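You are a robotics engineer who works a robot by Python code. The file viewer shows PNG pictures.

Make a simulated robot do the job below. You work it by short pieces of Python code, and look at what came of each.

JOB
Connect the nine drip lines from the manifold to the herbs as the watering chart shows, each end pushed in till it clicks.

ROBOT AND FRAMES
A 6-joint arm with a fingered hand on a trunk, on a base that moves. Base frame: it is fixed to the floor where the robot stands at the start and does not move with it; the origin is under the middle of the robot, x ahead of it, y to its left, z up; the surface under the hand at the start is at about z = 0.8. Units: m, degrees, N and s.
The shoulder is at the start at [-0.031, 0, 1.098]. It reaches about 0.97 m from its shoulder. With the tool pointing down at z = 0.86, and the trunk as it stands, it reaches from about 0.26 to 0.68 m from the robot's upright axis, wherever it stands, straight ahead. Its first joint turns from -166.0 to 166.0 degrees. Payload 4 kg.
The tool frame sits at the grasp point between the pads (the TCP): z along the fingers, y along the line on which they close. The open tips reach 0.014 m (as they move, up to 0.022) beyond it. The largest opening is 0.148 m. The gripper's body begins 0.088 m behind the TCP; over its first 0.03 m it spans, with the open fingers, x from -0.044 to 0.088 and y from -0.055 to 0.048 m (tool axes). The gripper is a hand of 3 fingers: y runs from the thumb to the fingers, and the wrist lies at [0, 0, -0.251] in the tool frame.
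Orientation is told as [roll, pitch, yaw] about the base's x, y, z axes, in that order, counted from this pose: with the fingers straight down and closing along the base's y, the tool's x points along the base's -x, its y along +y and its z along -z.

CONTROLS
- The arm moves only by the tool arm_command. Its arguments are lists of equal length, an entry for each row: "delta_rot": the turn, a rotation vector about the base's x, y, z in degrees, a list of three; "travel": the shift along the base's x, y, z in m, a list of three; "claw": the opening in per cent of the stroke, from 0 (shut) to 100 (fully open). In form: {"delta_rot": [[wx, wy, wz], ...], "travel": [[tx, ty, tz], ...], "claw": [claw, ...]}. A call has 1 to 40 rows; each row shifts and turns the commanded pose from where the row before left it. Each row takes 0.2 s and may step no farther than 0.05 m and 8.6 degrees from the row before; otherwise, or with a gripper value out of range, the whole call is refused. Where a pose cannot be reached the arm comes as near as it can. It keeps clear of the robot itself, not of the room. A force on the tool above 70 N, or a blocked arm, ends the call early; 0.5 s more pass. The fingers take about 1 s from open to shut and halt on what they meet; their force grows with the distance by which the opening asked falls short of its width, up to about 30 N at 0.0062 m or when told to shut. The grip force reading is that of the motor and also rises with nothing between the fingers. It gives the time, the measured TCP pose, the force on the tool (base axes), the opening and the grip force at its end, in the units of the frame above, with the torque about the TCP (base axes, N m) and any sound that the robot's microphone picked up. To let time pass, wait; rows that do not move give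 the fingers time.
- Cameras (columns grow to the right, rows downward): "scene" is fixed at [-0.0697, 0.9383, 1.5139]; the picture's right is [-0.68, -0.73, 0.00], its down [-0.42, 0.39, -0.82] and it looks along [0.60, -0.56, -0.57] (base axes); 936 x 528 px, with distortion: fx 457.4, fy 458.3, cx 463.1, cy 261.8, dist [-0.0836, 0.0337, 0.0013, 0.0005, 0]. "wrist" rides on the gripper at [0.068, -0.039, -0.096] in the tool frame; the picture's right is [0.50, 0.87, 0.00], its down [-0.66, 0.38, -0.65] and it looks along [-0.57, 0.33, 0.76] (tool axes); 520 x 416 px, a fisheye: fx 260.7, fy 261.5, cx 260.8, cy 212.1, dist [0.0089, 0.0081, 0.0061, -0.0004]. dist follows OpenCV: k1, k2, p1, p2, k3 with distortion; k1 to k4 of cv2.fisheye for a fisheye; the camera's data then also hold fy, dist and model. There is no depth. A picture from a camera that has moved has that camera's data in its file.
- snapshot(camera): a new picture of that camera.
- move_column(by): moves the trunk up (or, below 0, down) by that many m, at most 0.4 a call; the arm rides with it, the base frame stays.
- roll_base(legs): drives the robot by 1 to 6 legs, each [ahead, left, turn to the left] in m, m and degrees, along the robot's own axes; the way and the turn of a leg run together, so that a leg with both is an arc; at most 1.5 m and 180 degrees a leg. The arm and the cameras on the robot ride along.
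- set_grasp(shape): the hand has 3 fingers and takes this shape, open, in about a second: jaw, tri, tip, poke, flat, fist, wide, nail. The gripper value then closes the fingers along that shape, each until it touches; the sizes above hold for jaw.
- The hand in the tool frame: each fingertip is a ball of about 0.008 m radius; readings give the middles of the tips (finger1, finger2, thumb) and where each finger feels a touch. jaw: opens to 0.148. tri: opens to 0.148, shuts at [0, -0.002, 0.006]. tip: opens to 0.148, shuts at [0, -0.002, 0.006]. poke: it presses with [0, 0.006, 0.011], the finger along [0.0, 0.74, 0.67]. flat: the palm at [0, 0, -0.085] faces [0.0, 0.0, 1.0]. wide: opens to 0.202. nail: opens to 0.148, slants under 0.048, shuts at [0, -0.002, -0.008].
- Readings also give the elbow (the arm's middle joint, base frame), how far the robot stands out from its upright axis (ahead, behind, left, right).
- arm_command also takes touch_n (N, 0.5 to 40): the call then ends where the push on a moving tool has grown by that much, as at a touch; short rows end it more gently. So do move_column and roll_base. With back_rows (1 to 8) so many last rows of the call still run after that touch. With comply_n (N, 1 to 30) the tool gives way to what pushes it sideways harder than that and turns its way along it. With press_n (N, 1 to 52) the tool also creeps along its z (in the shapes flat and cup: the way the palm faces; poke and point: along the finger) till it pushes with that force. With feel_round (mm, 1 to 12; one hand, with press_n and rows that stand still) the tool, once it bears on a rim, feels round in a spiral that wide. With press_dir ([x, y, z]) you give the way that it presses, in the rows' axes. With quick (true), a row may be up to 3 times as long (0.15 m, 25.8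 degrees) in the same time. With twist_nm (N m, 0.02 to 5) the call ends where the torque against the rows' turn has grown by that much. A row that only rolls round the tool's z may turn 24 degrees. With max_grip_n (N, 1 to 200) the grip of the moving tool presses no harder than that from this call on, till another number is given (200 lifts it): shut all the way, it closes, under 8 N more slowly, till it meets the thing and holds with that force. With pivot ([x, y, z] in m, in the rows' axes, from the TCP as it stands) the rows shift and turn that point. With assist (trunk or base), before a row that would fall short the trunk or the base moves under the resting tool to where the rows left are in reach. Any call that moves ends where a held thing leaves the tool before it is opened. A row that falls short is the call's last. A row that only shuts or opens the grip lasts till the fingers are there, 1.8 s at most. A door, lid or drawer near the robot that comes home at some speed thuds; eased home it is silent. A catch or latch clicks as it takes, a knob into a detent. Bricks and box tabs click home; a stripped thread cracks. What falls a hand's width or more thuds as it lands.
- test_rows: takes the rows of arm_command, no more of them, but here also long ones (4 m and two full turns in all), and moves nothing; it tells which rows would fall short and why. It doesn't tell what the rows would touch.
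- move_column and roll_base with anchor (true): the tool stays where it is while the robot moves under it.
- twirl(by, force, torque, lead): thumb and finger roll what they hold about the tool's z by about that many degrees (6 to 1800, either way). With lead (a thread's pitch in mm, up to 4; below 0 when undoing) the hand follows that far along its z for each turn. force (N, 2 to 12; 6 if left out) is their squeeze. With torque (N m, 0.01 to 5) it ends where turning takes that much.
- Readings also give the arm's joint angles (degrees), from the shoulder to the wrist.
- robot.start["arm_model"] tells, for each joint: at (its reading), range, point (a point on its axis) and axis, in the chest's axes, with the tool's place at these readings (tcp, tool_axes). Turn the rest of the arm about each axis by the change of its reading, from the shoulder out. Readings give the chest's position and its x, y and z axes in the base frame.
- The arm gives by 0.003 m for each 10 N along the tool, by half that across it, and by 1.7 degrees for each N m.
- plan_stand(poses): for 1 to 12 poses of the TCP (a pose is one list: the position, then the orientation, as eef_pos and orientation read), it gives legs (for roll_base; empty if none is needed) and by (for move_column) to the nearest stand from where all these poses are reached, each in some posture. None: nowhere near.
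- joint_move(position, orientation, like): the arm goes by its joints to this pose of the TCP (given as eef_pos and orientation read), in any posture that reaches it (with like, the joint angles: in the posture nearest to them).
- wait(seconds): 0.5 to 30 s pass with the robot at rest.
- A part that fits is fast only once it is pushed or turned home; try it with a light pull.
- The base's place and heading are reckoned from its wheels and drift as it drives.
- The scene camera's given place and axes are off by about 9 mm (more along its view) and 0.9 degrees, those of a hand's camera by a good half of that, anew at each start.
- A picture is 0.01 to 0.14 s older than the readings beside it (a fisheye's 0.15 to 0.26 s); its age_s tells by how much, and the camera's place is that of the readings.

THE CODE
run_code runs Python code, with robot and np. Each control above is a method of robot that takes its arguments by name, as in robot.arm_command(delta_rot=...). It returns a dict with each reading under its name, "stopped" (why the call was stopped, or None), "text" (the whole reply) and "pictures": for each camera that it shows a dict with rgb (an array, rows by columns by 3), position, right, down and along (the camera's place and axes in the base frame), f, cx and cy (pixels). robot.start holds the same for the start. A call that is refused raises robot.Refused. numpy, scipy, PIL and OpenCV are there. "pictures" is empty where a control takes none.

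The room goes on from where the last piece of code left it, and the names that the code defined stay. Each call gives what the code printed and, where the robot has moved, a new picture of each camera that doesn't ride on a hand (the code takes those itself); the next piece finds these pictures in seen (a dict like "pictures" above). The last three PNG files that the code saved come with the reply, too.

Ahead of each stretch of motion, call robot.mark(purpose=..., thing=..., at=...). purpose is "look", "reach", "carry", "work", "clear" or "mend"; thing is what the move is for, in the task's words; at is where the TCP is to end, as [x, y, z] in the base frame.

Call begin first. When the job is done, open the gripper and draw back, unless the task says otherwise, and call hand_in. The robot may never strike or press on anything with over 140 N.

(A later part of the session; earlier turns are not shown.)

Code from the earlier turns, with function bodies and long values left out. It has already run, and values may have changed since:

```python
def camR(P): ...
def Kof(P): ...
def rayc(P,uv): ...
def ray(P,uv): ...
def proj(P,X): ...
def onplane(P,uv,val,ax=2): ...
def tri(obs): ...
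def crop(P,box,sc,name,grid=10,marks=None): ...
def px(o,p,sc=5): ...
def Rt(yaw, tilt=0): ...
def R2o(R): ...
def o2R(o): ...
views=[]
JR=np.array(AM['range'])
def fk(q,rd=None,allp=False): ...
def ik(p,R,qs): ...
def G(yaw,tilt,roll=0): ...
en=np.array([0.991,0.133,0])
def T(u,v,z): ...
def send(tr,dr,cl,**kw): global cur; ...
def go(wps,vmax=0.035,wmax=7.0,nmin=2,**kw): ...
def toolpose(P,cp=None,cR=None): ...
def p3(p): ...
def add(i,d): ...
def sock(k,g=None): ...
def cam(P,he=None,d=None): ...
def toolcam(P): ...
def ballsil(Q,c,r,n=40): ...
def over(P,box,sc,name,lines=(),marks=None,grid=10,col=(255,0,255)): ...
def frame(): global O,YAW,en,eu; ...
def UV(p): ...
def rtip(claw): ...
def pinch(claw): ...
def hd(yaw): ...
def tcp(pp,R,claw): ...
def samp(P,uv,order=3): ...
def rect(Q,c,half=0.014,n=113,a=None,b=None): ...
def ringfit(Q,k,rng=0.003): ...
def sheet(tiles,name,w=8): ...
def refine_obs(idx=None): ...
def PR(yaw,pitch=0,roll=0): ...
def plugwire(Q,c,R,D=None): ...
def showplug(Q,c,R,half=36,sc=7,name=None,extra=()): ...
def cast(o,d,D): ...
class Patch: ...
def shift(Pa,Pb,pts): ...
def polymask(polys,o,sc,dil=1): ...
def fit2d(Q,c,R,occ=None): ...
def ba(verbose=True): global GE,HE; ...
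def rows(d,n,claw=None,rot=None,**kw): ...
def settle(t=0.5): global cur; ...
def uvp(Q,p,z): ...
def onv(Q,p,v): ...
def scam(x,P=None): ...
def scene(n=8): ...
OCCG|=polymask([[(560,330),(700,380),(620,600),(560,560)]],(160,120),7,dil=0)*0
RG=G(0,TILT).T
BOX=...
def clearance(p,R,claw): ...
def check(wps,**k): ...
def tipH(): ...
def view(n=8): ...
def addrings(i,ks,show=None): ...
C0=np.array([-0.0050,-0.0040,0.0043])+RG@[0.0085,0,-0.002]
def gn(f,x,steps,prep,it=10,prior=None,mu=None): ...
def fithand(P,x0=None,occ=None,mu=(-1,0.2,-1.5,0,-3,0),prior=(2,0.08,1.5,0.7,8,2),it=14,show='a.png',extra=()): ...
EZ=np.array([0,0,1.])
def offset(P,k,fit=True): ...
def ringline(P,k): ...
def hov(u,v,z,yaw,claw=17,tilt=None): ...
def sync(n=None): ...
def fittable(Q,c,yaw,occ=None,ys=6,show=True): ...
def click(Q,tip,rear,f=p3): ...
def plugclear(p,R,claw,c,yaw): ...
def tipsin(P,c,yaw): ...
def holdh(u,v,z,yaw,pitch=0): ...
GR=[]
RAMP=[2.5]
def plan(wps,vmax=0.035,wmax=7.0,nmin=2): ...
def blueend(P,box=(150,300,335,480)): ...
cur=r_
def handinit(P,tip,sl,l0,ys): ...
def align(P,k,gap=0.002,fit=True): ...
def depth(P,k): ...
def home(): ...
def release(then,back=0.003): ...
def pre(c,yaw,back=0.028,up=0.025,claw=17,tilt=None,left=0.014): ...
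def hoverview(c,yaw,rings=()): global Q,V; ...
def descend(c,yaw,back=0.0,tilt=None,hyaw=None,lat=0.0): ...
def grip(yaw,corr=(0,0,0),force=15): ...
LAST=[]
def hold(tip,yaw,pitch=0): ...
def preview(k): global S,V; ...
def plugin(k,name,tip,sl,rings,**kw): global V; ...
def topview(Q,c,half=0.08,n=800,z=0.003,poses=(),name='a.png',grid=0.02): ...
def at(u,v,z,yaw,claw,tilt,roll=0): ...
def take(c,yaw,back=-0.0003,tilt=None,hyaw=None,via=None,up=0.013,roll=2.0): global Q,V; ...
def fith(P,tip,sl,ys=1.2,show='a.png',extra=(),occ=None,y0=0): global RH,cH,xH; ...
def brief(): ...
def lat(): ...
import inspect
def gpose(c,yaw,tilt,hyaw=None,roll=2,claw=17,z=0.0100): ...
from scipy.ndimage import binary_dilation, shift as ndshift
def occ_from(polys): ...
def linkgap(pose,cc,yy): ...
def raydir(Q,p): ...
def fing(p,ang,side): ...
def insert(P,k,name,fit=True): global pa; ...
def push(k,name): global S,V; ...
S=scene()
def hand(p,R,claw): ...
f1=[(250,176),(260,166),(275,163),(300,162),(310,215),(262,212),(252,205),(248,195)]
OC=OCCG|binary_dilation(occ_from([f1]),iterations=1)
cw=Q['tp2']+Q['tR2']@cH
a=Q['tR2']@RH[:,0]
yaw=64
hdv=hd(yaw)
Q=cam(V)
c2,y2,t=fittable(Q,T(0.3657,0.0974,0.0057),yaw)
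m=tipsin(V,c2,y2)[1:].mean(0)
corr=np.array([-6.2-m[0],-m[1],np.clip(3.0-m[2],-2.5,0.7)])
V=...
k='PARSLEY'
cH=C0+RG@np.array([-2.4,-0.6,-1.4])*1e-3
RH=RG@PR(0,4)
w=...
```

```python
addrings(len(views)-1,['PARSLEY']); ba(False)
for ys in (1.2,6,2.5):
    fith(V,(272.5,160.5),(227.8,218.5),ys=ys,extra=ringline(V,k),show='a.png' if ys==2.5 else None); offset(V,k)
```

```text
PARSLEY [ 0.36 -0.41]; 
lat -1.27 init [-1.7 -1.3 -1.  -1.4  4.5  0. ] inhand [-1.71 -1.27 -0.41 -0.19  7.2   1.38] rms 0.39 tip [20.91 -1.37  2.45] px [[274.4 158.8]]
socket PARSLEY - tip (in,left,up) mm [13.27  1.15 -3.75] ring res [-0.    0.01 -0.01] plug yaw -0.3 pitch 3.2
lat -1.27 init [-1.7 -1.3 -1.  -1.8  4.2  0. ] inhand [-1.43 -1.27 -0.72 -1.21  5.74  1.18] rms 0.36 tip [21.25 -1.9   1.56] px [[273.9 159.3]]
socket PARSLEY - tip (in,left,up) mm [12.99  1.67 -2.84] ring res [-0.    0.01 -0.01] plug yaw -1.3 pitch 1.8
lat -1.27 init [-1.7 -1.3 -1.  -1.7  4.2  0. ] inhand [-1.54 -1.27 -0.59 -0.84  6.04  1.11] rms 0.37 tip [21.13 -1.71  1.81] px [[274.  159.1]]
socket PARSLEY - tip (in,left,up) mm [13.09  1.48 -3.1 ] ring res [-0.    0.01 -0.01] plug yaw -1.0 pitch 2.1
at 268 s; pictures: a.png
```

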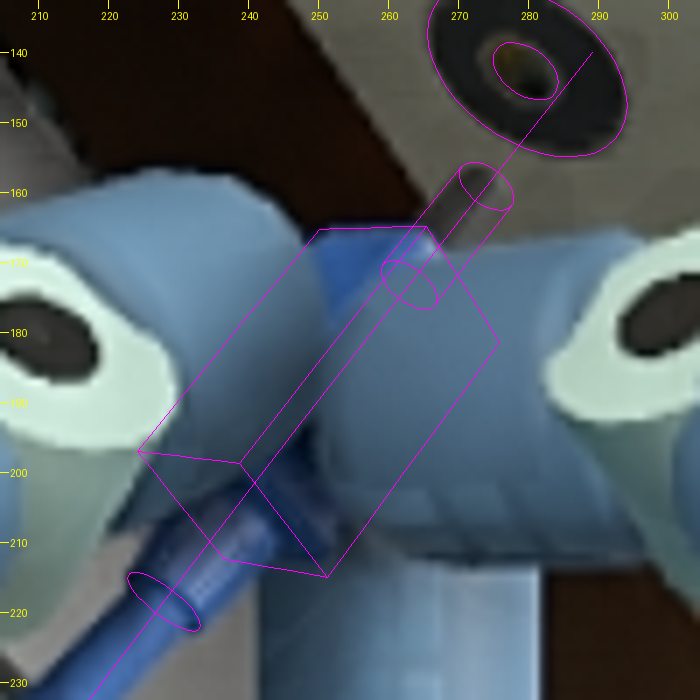

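```python
push(k,'blue line from outlet 4 into the parsley socket')
```

```text
shift [ 9.8  2.1 -2. ] turn [-0.2  2.1  1. ]
left over (left,up) 0.4 0.0 gap 2.7
t 271.2 eef [0.659, 0.3123, 0.9182] err mm [-1.6 -0.4  0.6] F [-4.2, -0.3, 0.4] M [0.05, 0.02, 0.0] open 0.0161 gf 14.9 
 tips [[0.0034, 0.0024, 0.0001], [-0.0112, 0.0075, 0.0042], [-0.0001, -0.0129, 0.0042]] q [11.3, 30.3, 0.0, 114.9, -20.8, -27.5, 73.6] ['touch: [[0.0003, -0.0014, 0.0069], [-0.007, 0.0027, 0.0051], [-0.0028, -0.0081, 0.0035]]', "joints allow a turn about the tool's z of: [100.0, -240.0]"]
depth about 3.3
t 273.5 eef [0.6682, 0.3133, 0.92] err mm [-4.3 -0.7  2.4] F [-10.2, -0.4, 2.6] M [0.03, 0.0, 0.02] open 0.0165 gf 14.8 
 tips [[0.003, 0.0006, -0.0015], [-0.0106, 0.0061, 0.0041], [0.0001, -0.0122, 0.0035]] q [11.1, 30.9, 0.0, 112.9, -21.8, -25.9, 74.8] ['touch: [[0.0003, -0.0007, 0.0069], [-0.008, 0.0026, 0.0037], [-0.0015, -0.0078, 0.0044]]', "joints allow a turn about the tool's z of: [90.0, -240.0]", 'heard: snap']
depth about 12.6
SNAP
at 274 s; pictures: scene, b.png, c.png
```

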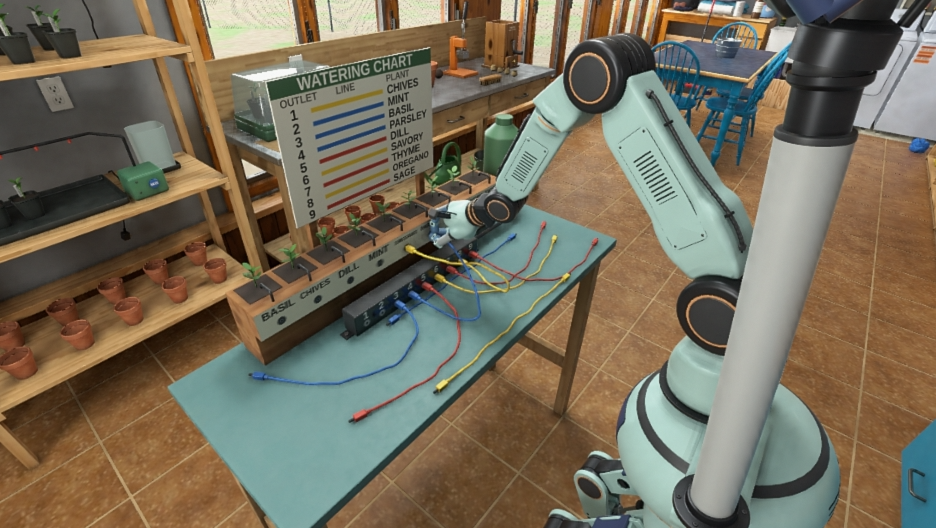

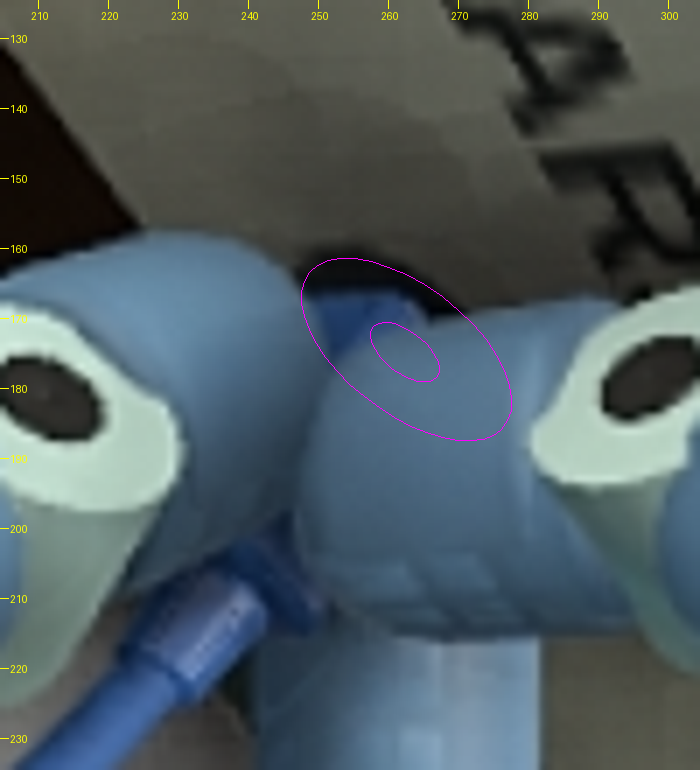

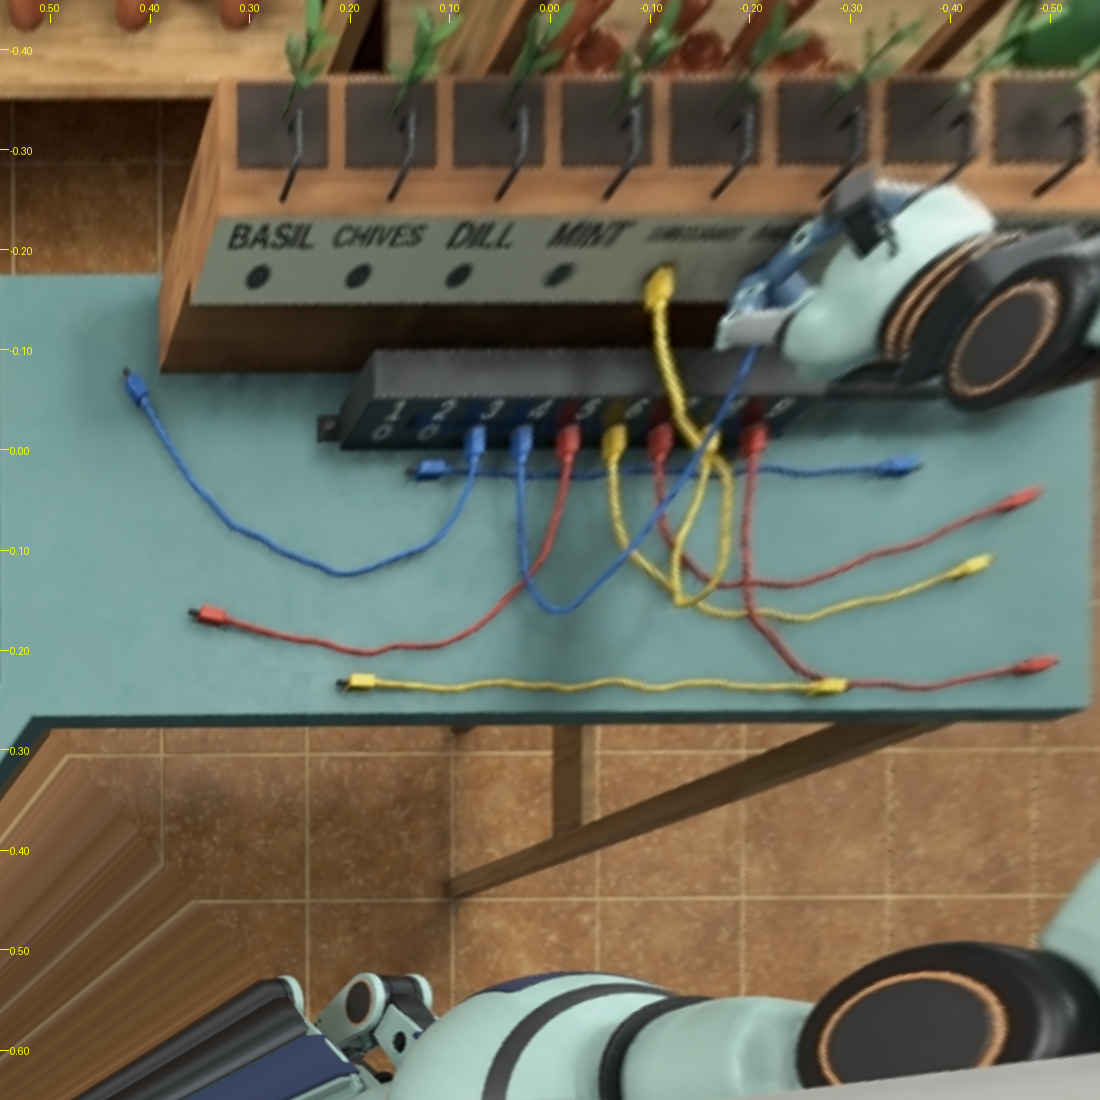

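```python
c=T(-0.3423,0.0236,0.0057); yaw=-82.9
for tl in (44,48,52):
    for dy in (4,8,12,16):
        print(tl,dy,{k:round(v*1e3,1) for k,v in clearance(*gpose(c,yaw,tl,yaw+dy)).items() if v<0.03},'pre',{k:round(v*1e3,1) for k,v in clearance(*pre(c,yaw+dy,tilt=tl,left=0.004)).items() if v<0.03})
```

```text
44 4 {'planter': np.float64(-4.3), 'plants': np.float64(16.3), 'hose': np.float64(-3.6), 'table': np.float64(6.0)} pre {'planter': np.float64(-9.5), 'plants': np.float64(0.8), 'hose': np.float64(9.5)}
44 8 {'planter': np.float64(-1.1), 'plants': np.float64(18.6), 'hose': np.float64(-1.5), 'table': np.float64(6.0)} pre {'planter': np.float64(-3.8), 'plants': np.float64(6.4), 'hose': np.float64(12.5)}
44 12 {'planter': np.float64(2.4), 'plants': np.float64(21.3), 'hose': np.float64(1.4), 'table': np.float64(6.0)} pre {'planter': np.float64(2.1), 'plants': np.float64(12.4), 'hose': np.float64(15.8)}
44 16 {'planter': np.float64(6.2), 'plants': np.float64(24.3), 'hose': np.float64(4.6), 'table': np.float64(6.0)} pre {'planter': np.float64(8.4), 'plants': np.float64(18.6), 'hose': np.float64(19.4)}
48 4 {'manifold': np.float64(25.7), 'planter': np.float64(-3.7), 'plants': np.float64(18.8), 'hose': np.float64(-6.1), 'table': np.float64(4.8)} pre {'manifold': np.float64(29.1), 'planter': np.float64(-8.9), 'plants': np.float64(2.2), 'hose': np.float64(8.8), 'table': np.float64(29.7)}
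48 8 {'manifold': np.float64(29.2), 'planter': np.float64(0.0), 'plants': np.float64(21.4), 'hose': np.float64(-3.3), 'table': np.float64(4.8)} pre {'manifold': np.float64(28.4), 'planter': np.float64(-2.7), 'plants': np.float64(8.2), 'hose': np.float64(11.9), 'table': np.float64(29.7)}
48 12 {'planter': np.float64(4.0), 'plants': np.float64(24.4), 'hose': np.float64(0.1), 'table': np.float64(4.8)} pre {'manifold': np.float64(29.3), 'planter': np.float64(3.8), 'plants': np.float64(14.5), 'hose': np.float64(15.3), 'table': np.float64(29.7)}
48 16 {'planter': np.float64(8.3), 'plants': np.float64(27.7), 'hose': np.float64(3.9), 'table': np.float64(4.8)} pre {'planter': np.float64(10.6), 'plants': np.float64(21.2), 'hose': np.float64(19.0), 'table': np.float64(29.7)}
52 4 {'manifold': np.float64(18.3), 'planter': np.float64(-3.3), 'plants': np.float64(21.8), 'hose': np.float64(-7.8), 'table': np.float64(3.6)} pre {'manifold': np.float64(22.2), 'planter': np.float64(-8.3), 'plants': np.float64(4.1), 'hose': np.float64(8.1), 'table': np.float64(28.4)}
52 8 {'manifold': np.float64(22.4), 'planter': np.float64(1.0), 'plants': np.float64(24.6), 'hose': np.float64(-4.2), 'table': np.float64(3.6)} pre {'manifold': np.float64(21.7), 'planter': np.float64(-1.5), 'plants': np.float64(10.3), 'hose': np.float64(11.3), 'table': np.float64(28.4)}
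52 12 {'manifold': np.float64(27.0), 'planter': np.float64(5.6), 'plants': np.float64(27.9), 'hose': np.float64(-0.4), 'table': np.float64(3.6)} pre {'manifold': np.float64(23.2), 'planter': np.float64(5.5), 'plants': np.float64(17.0), 'hose': np.float64(14.9), 'table': np.float64(28.4)}
52 16 {'planter': np.float64(10.4), 'hose': np.float64(3.6), 'table': np.float64(3.6)} pre {'manifold': np.float64(26.8), 'planter': np.float64(12.8), 'plants': np.float64(24.0), 'hose': np.float64(18.6), 'table': np.float64(28.4)}
at 274 s; pictures: none, as the robot has not moved
```

```python
pp=pre(c,yaw+17,tilt=50,left=0.004)
robot.mark(purpose='reach',thing='blue drip line for outlet 2',at=pp[0].tolist())
RAMP[0]=3
if release([hov(-0.11,0.015,0.155,2,tilt=50),hov(-0.21,0.055,0.125,-28,tilt=50),hov(-0.285,0.052,0.065,-56,tilt=50),pp]):
    c,yaw=hoverview(c,yaw)
    topview(Q,T(-0.30,0.0,0),0.08,800,0.021,[gpose(c,yaw,50,yaw+13)],name='c.png',grid=0.01)
```

```text
rows 13 ok True min [ 12.  20.   0.  93. -18. -40.  17.] max [ 14.  47.   0. 124.  92. -21.  73.] step 15.0 {'manifold': 28, 'planter': 9, 'plants': 19, 'hose': 20, 'table': 29}
t 277.4 eef [0.628, 0.0823, 0.8431] err mm [-0.7  0.1 -2.2] F [-0.5, 0.2, 0.2] M [0.0, 0.04, 0.01] open 0.0251 gf 0.1 
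 tips [[0.0171, 0.0097, 0.0058], [-0.0179, 0.0109, 0.0061], [0.0001, -0.0194, 0.0064]] q [13.6, 46.5, 0.0, 93.7, 92.0, -40.0, 17.5] ["joints allow a turn about the tool's z of: [150.0, -190.0]"]
t 277.9 eef [0.6278, 0.0825, 0.8435] err mm [-0.9  0.3 -1.8] F [0.6, 0.6, 0.1] M [0.0, 0.02, 0.01] open 0.0251 gf 0.0 
 tips [[0.0171, 0.0097, 0.0058], [-0.0179, 0.0109, 0.0061], [0.0001, -0.0194, 0.0064]] q [13.6, 46.4, 0.0, 93.9, 91.7, -40.0, 17.8] ['mean force: [-0.11, -0.47, 0.31]']
plug uv [-0.3422  0.0229  0.0057] yaw -83.4 dx [ 0.72  0.23 -0.49] rms 0.33
at 278 s; pictures: scene, a.png, b.png, c.png
```

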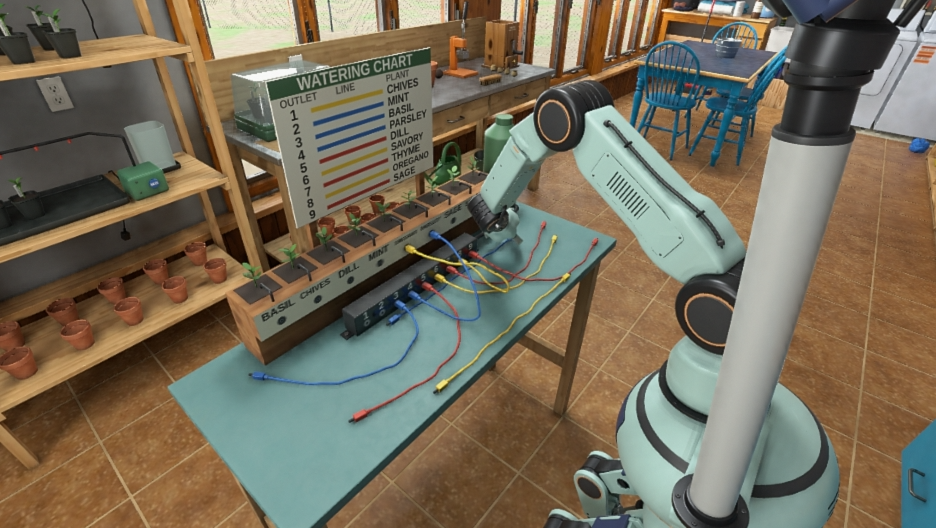

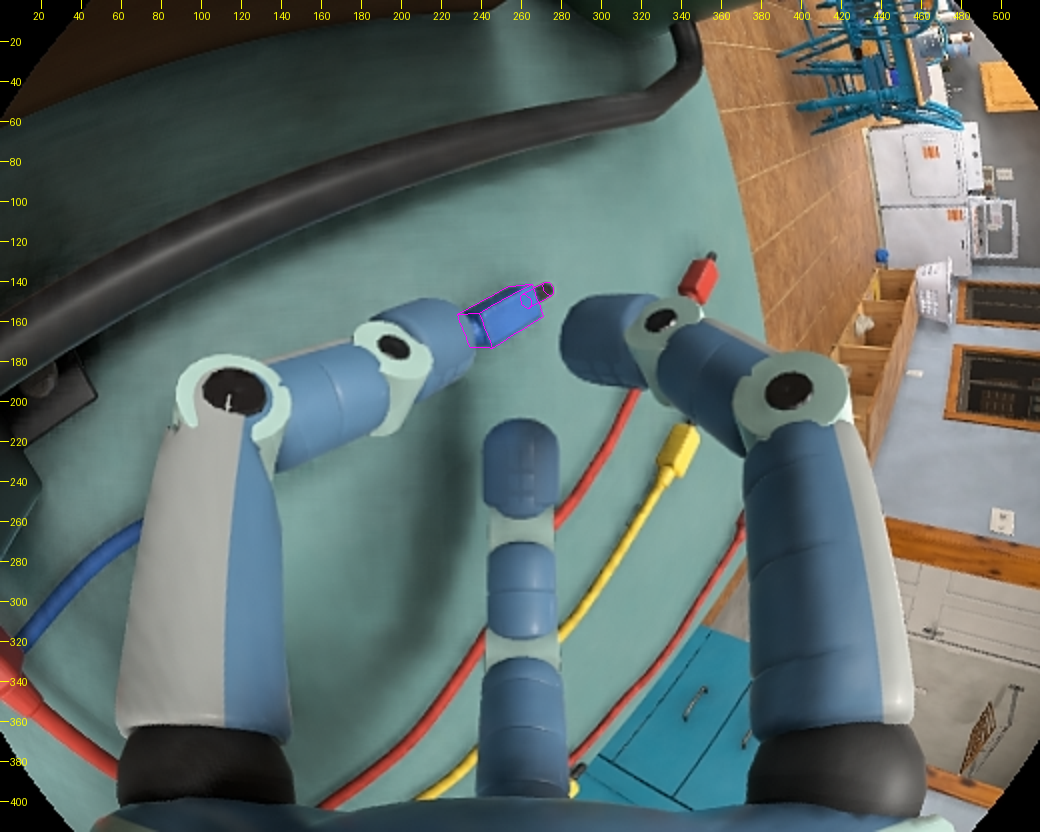

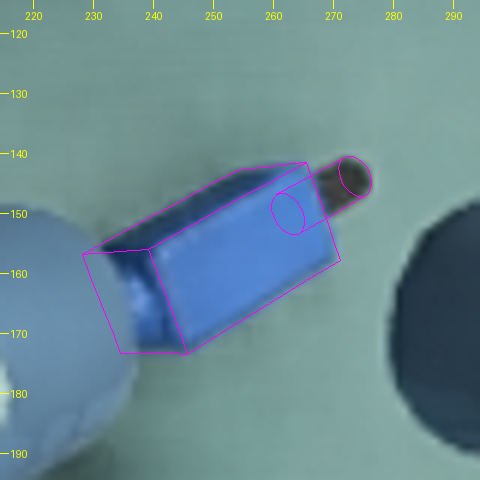

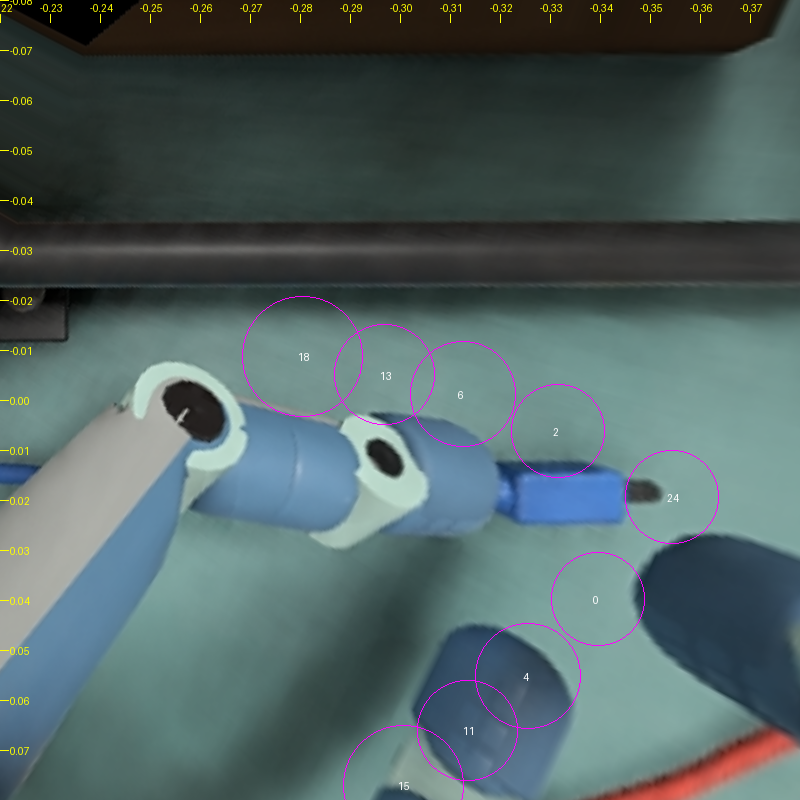

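```python
src=inspect.getsource(take).replace("np.clip(corr[2],-1.5,0.7)","np.clip(corr[2]-0.2,-2.7,0.7)").replace("cur['touch']","cur.get('touch')")
exec(src); TAKE_SRC=src
BOX['hose']=((-0.48,-0.2),(-0.036,-0.0228),(0.0145,0.0275))
RAMP[0]=2.5
ok=take(c,yaw,tilt=49,hyaw=yaw+12.5,back=-0.0012); print(ok,LAST)
```

```text
rows 5 ok True min [ 14.  47.   0.  87.  92. -40.  15.] max [ 16.  51.   0.  94.  98. -40.  18.] step 2.0 {'manifold': 30, 'planter': 4, 'plants': 17, 'hose': 2, 'table': 5}
t 279.8 eef [0.6394, 0.0544, 0.8229] err mm [0.6 0.2 1.5] F [-0.7, 0.2, -0.5] M [-0.01, -0.02, -0.02] open 0.0251 gf 0.0 
 tips [[0.0171, 0.0097, 0.0058], [-0.0179, 0.0109, 0.0061], [0.0001, -0.0194, 0.0064]] q [15.9, 51.1, 0.0, 86.9, 96.8, -39.7, 15.7] ['mean force: [-0.14, -0.25, -0.05]']
plug uv [-0.3426  0.023   0.0057] yaw -83.0 dx [-0.13 -0.46  0.43] rms 0.93
tips in plug frame [[12.9, 3.5, 28.5], [-2.3, -17.8, 5.3], [-9.1, 16.7, 6.7]] mid [-5.7 -0.5  6. ]
t 281.1 eef [0.6402, 0.0542, 0.8176] err mm [0.9 0.3 0.8] F [0.0, 0.4, 0.6] M [-0.02, 0.02, -0.01] open 0.018 gf 6.7 
 tips [[0.0062, 0.0034, 0.0011], [-0.0105, 0.0078, 0.004], [0.0, -0.0144, 0.0041]] q [15.9, 51.9, 0.0, 86.1, 96.9, -39.7, 15.7] ['mean force: [-0.08, 0.07, -0.03]', 'touch: [-, [-0.0083, 0.003, 0.0051], [-0.0024, -0.0077, 0.0032]]', "joints allow a turn about the tool's z of: [150.0, -180.0]"]
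tips in grip frame [[-4.1, -0.8, 15.1], [-8.2, -13.0, 3.1], [-9.1, 11.5, 1.4]] side tips height difference 1.8
True [array([0.639 , 0.0505, 0.8057]), np.float64(-82.96317412180238), array([ 0.4157,  0.5317, -2.7   ])]
at 281 s; pictures: scene, c.png, b.png
```

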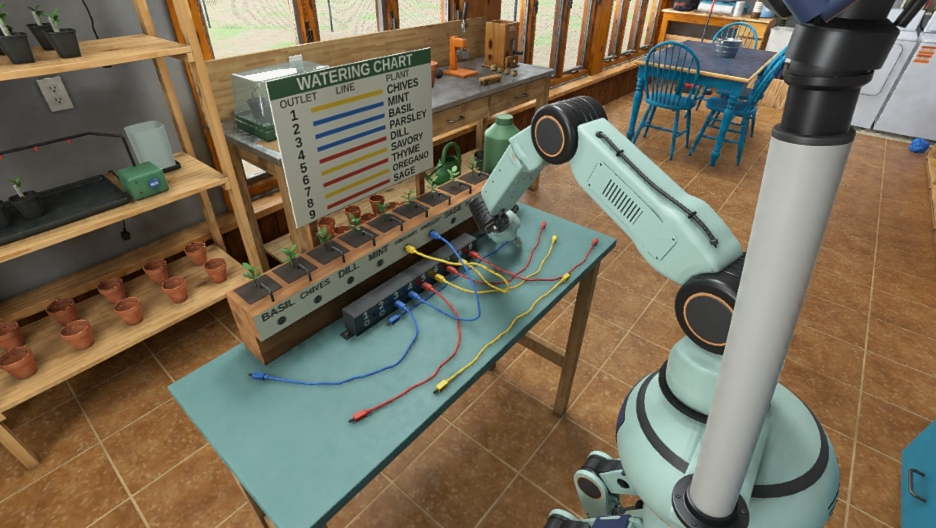

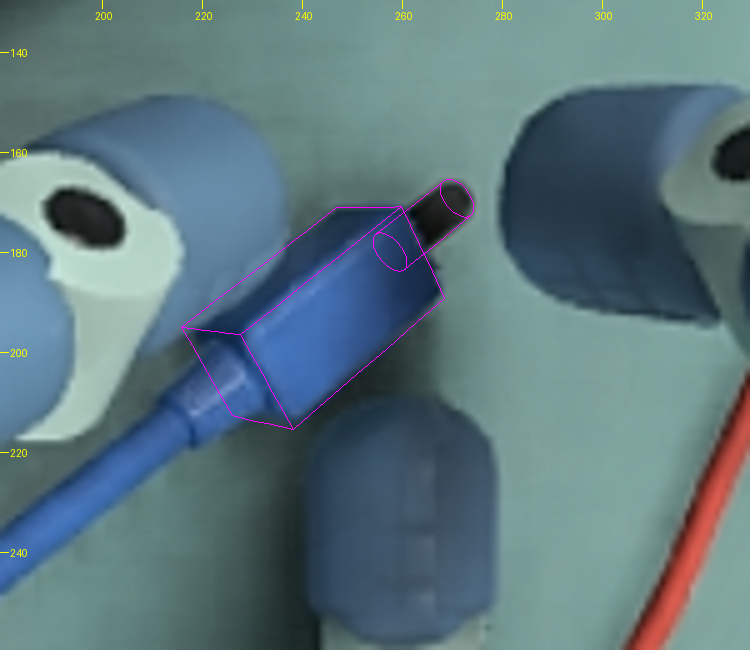

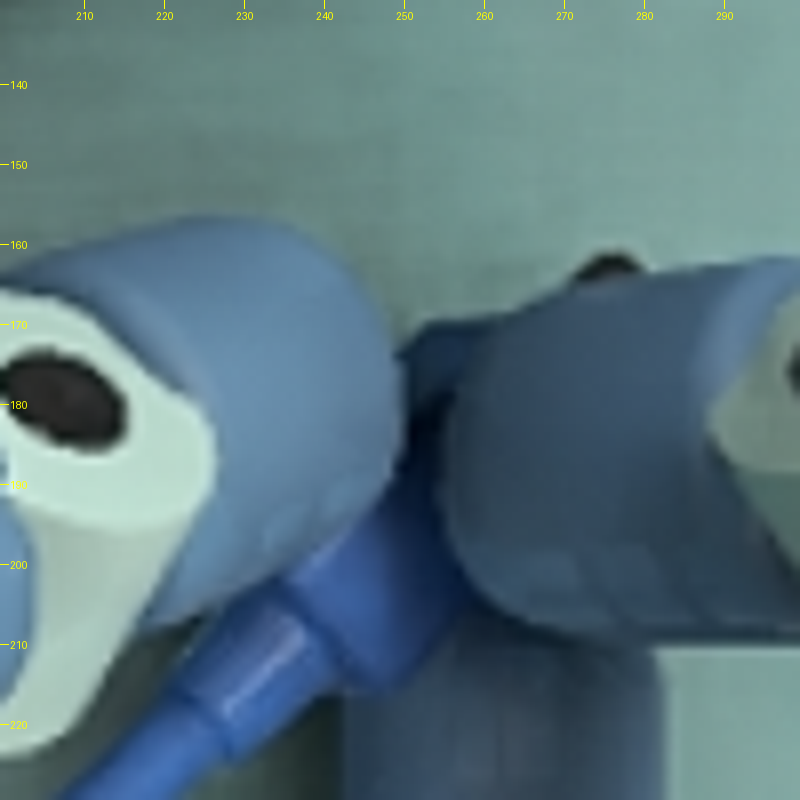

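```python
f1=[(255,180),(262,168),(275,164),(300,161),(310,212),(265,210),(257,202),(254,190)]
OC=OCCG|binary_dilation(occ_from([f1]),iterations=1)
fith(V,(275.5,165.5),(224.8,220),ys=6,y0=-4,occ=OC); sync()
print('tips',((np.array(cur['fingertips'])-cH)@RH*1e3).round(1))
print('corner',UV(onplane(S,np.array([[168,386.]]),0.8)[0]))
w=[holdh(-0.358,0.029,0.02,-69,-8),holdh(-0.48,0.045,0.08,-66,0),holdh(-0.59,0.045,0.2,-62,15),holdh(-0.54,0.04,0.37,-55,32),holdh(-0.42,0.06,0.53,-50,42),holdh(-0.24,0.14,0.58,-46,42),holdh(0.02,0.17,0.58,-42,42),holdh(0.3,0.11,0.55,-25,42),holdh(0.49,0.035,0.49,0,42)]
w2=[holdh(0.48,0.035,0.468,0,41),holdh(0.45,0.036,0.45,0,39),holdh(0.38,0.04,0.425,0,35), holdh(0.275,0.05,0.36,2,26),holdh(0.18,0.06,0.23,4,13),holdh(0.14,0.055,0.09,6,0),hold(sock(2)-0.014*en,YAW)]
RAMP[0]=6
check(w,vmax=0.04); check(w+w2,vmax=0.04); print(JR)
```

```text
lat -1.31 init [-3.6 -1.3  0.1 -6.   6.7  0. ] inhand [-3.78 -1.31  0.65 -5.51  8.27 -1.23] rms 0.37 tip [18.68 -3.93  3.93] px [[277.1 164.8]]
tips [[  1.7   0.6  14.3]
 [ -2.9 -11.6   2.7]
 [ -6.4  12.7   1.9]]
corner [ 0.5497 -0.177   0.    ]
rows 43 ok True min [ -60.  -17.    0.   68.   39. -102.   -7.] max [ 38.  52.   0. 128.  97. -35.  36.] step 9.0 {'manifold': 29, 'planter': 3, 'plants': 26, 'hose': 3, 'table': 4}
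rows 64 ok True min [ -61.  -17.    0.   65.   17. -102.  -10.] max [ 38.  52.   0. 132.  97. -35.  53.] step 9.0 {'manifold': 24, 'planter': 3, 'plants': 26, 'hose': 3, 'table': 4}
[[-164.  164.]
 [ -84.  118.]
 [   0.    0.]
 [   2.  147.]
 [-164.  164.]
 [-115.  115.]
 [-172.  172.]]
at 281 s; pictures: a.png
```

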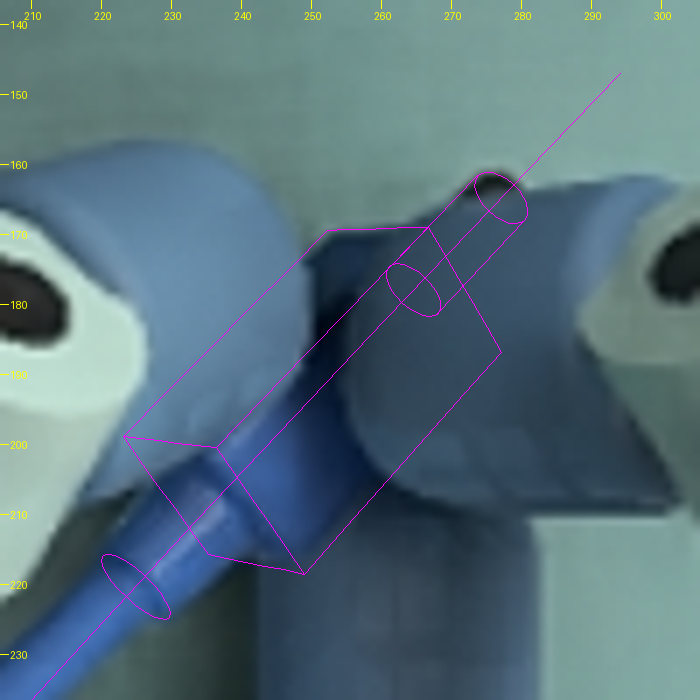

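```python
robot.mark(purpose='carry',thing='blue drip line for outlet 2',at=hold(sock(2)-0.014*en,YAW)[0].tolist())
RAMP[0]=3
wa=[holdh(-0.358,0.031,0.02,-68,-8),holdh(-0.48,0.045,0.07,-66,0),holdh(-0.60,0.045,0.2,-62,15)]
if check(wa,vmax=0.03): go(wa,vmax=0.03); V=view(2); crop(V,(200,130,300,230),8,'b.png',10); S=scene(); crop(S,(380,170,620,340),4,'a.png',20)
```

```text
rows 12 ok True min [ 16.  46.   0.  81.  56. -40.  16.] max [ 38.  52.   0.  90.  97. -35.  26.] step 5.0 {'manifold': 29, 'planter': 3, 'plants': 26, 'hose': 3, 'table': 4}
t 283.8 eef [0.6411, -0.1983, 1.0075] err mm [1.  0.2 0.5] F [-0.6, 0.5, 0.1] M [-0.03, 0.01, -0.01] open 0.0171 gf 7.1 
 tips [[0.0047, 0.0031, 0.0014], [-0.0105, 0.0078, 0.004], [-0.0008, -0.0126, 0.0045]] q [38.1, 46.0, 0.0, 80.9, 56.7, -35.4, 25.0] ['touch: [-, [-0.0076, 0.0032, 0.0038], [-0.0033, -0.0071, 0.0042]]', "joints allow a turn about the tool's z of: [140.0, -190.0]"]
at 284 s; pictures: scene, b.png, a.png
```

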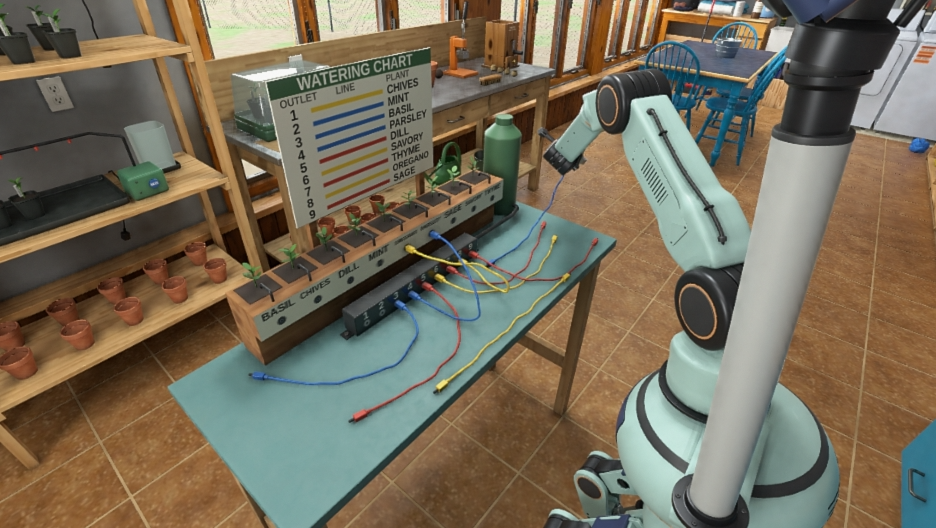

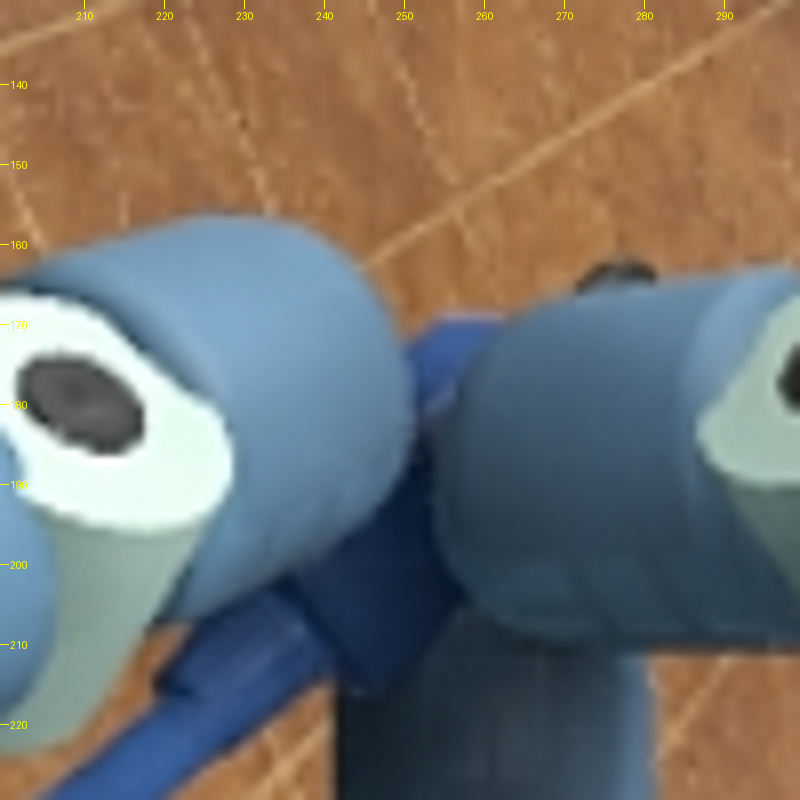

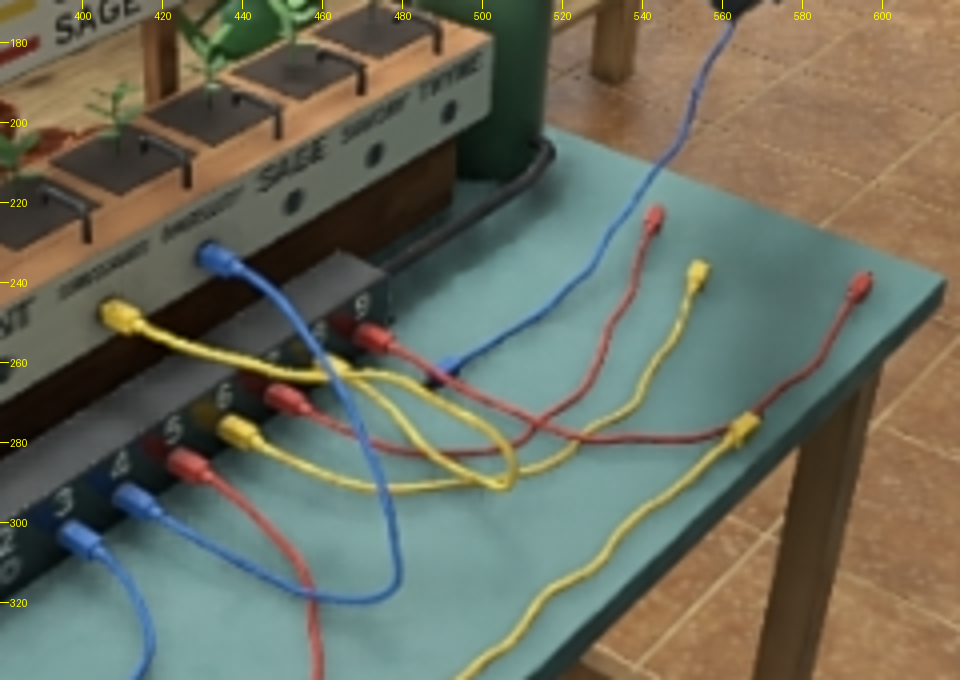

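```python
wb=[holdh(-0.56,0.04,0.37,-56,31),holdh(-0.43,0.05,0.53,-50,42),holdh(-0.24,0.13,0.585,-46,42),holdh(0.02,0.165,0.585,-42,42),holdh(0.3,0.11,0.555,-25,42),holdh(0.495,0.03,0.495,0,42)]
RAMP[0]=7
if check(wb,vmax=0.04): go(wb,vmax=0.04); V=view(2); crop(V,(200,130,300,230),8,'b.png',10)
```

```text
rows 36 ok True min [ -61.  -17.    0.   66.   40. -102.   -7.] max [ 38.  46.   0. 126.  77. -35.  34.] step 10.0 {}
t 291.8 eef [0.5264, 0.8815, 1.2963] err mm [1.5 0.5 0. ] F [0.0, -0.6, 0.2] M [0.0, 0.01, 0.0] open 0.015 gf 6.6 
 tips [[0.0038, 0.0028, 0.0021], [-0.0113, 0.0078, 0.0038], [0.0001, -0.0125, 0.0048]] q [-59.0, 40.0, 0.0, 65.9, 64.7, -74.7, -5.7] ['touch: [-, [-0.0075, 0.0025, 0.0045], [-0.0028, -0.0084, 0.0039]]', "joints allow a turn about the tool's z of: [170.0, -160.0]"]
at 292 s; pictures: scene, b.png
```

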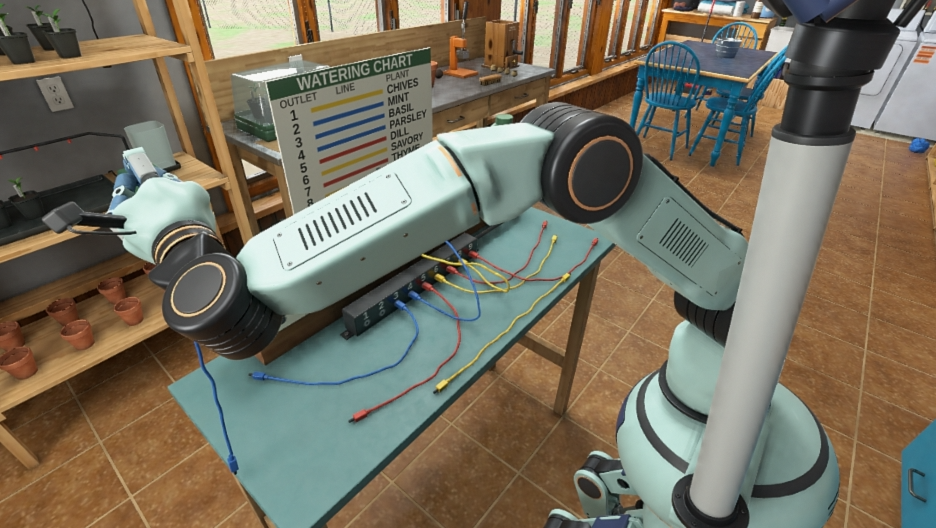

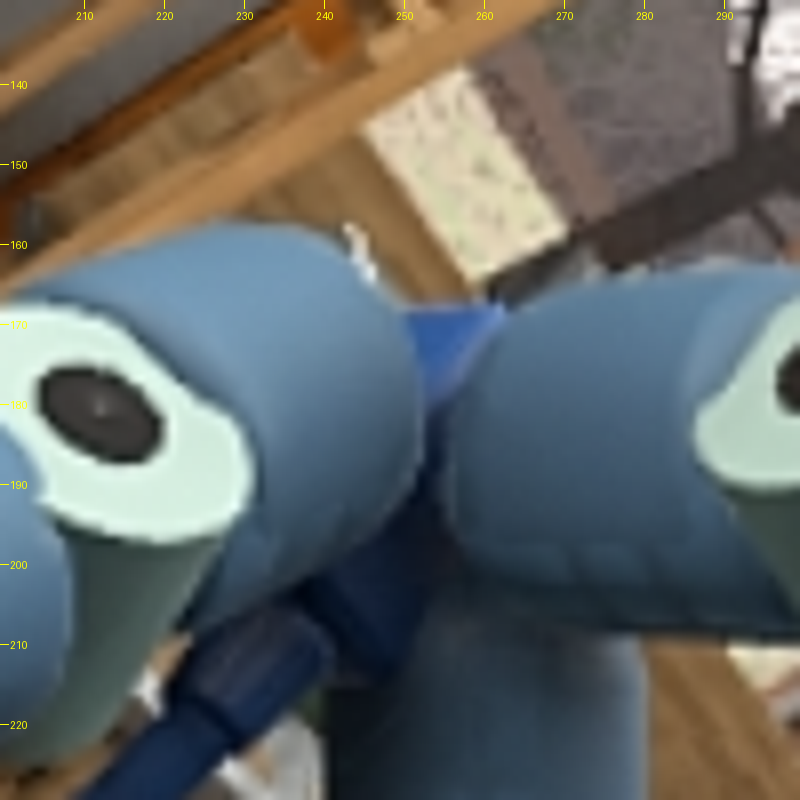

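```python
S=scene(); crop(S,(150,320,400,520),4,'a.png',20)
for z in (0.0,0.02): print(proj(S,[T(0.49,0.07,z)]).round(0))
```

```text
[[259. 439.]]
[[256. 433.]]
at 295 s; pictures: a.png
```

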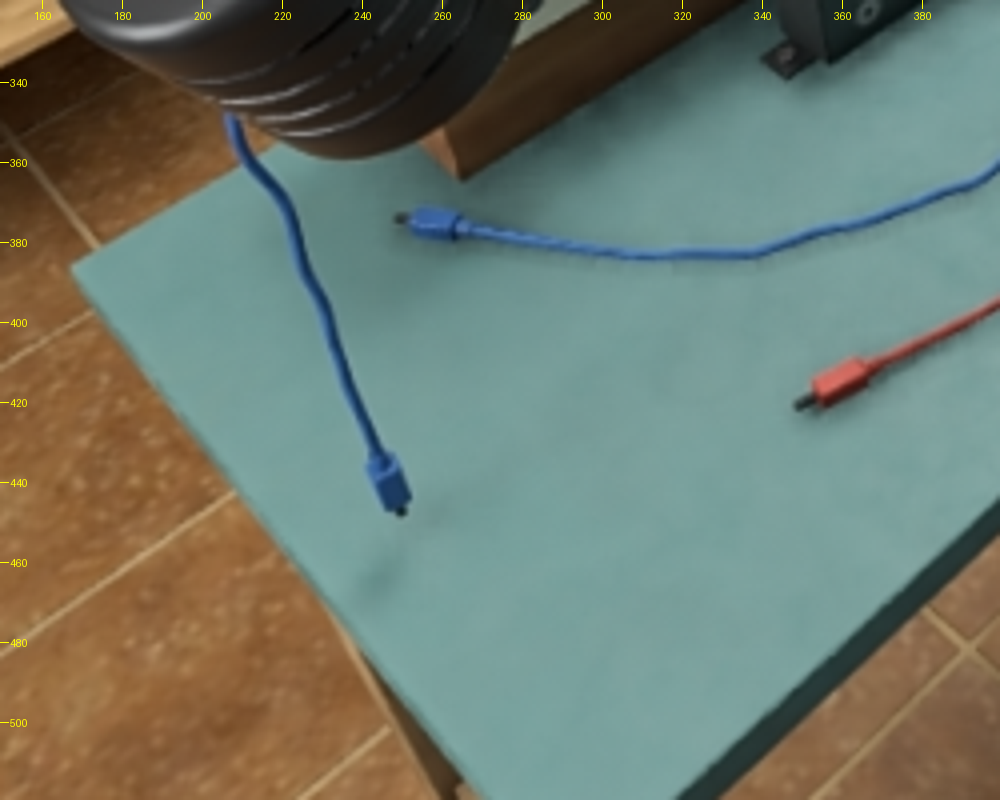

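```python
GR[:]=[(cur['fingertips'],cur.get('touch'))]
cH=C0+RG@np.array([-3.4,-1.3,-0.2])*1e-3; RH=RG@PR(-4,7)
k=2
w2=[holdh(0.485,0.03,0.468,0,41),holdh(0.455,0.033,0.45,0,39),holdh(0.385,0.04,0.425,0,35), holdh(0.28,0.05,0.36,2,26),holdh(0.185,0.06,0.23,5,12),holdh(0.142,0.055,0.09,8,-2),hold(sock(2)-0.014*en,YAW)]
RAMP[0]=4
if check(w2): go(w2); RAMP[0]=2.5; GR.append((cur['fingertips'],cur.get('touch'))); preview(2); GR.append((cur['fingertips'],cur.get('touch')))
```

```text
rows 20 ok True min [-59.  15.   0.  66.  19. -76.  -6.] max [-17.  40.   0. 132.  65. -42.  53.] step 9.0 {'manifold': 25, 'table': 18}
t 300.6 eef [0.569, 0.5207, 0.834] err mm [ 1.5 -2.3  1.6] F [-0.5, 0.5, -1.0] M [-0.02, -0.02, 0.0] open 0.0143 gf 6.6 
 tips [[0.0051, 0.0025, 0.0008], [-0.0113, 0.0078, 0.0038], [0.0001, -0.0125, 0.0048]] q [-17.2, 39.0, 0.0, 122.0, 19.7, -41.9, 52.1] ['touch: [-, [-0.0076, 0.0015, 0.0047], [-0.0024, -0.0092, 0.0042]]', "joints allow a turn about the tool's z of: [120.0, -220.0]"]
t 301.1 eef [0.569, 0.5207, 0.8343] err mm [ 1.5 -2.3  1.9] F [-0.5, 0.3, 0.2] M [0.0, 0.03, 0.02] open 0.0143 gf 7.0 
 tips [[0.0051, 0.0025, 0.0008], [-0.0113, 0.0078, 0.0038], [0.0001, -0.0125, 0.0048]] q [-17.2, 39.0, 0.0, 122.0, 19.7, -41.9, 52.1] ['mean force: [-0.34, 0.14, 0.26]', 'touch: [-, [-0.0076, 0.0022, 0.005], [-0.0025, -0.0085, 0.0045]]']
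at 301 s; pictures: scene, b.png, a.png
```

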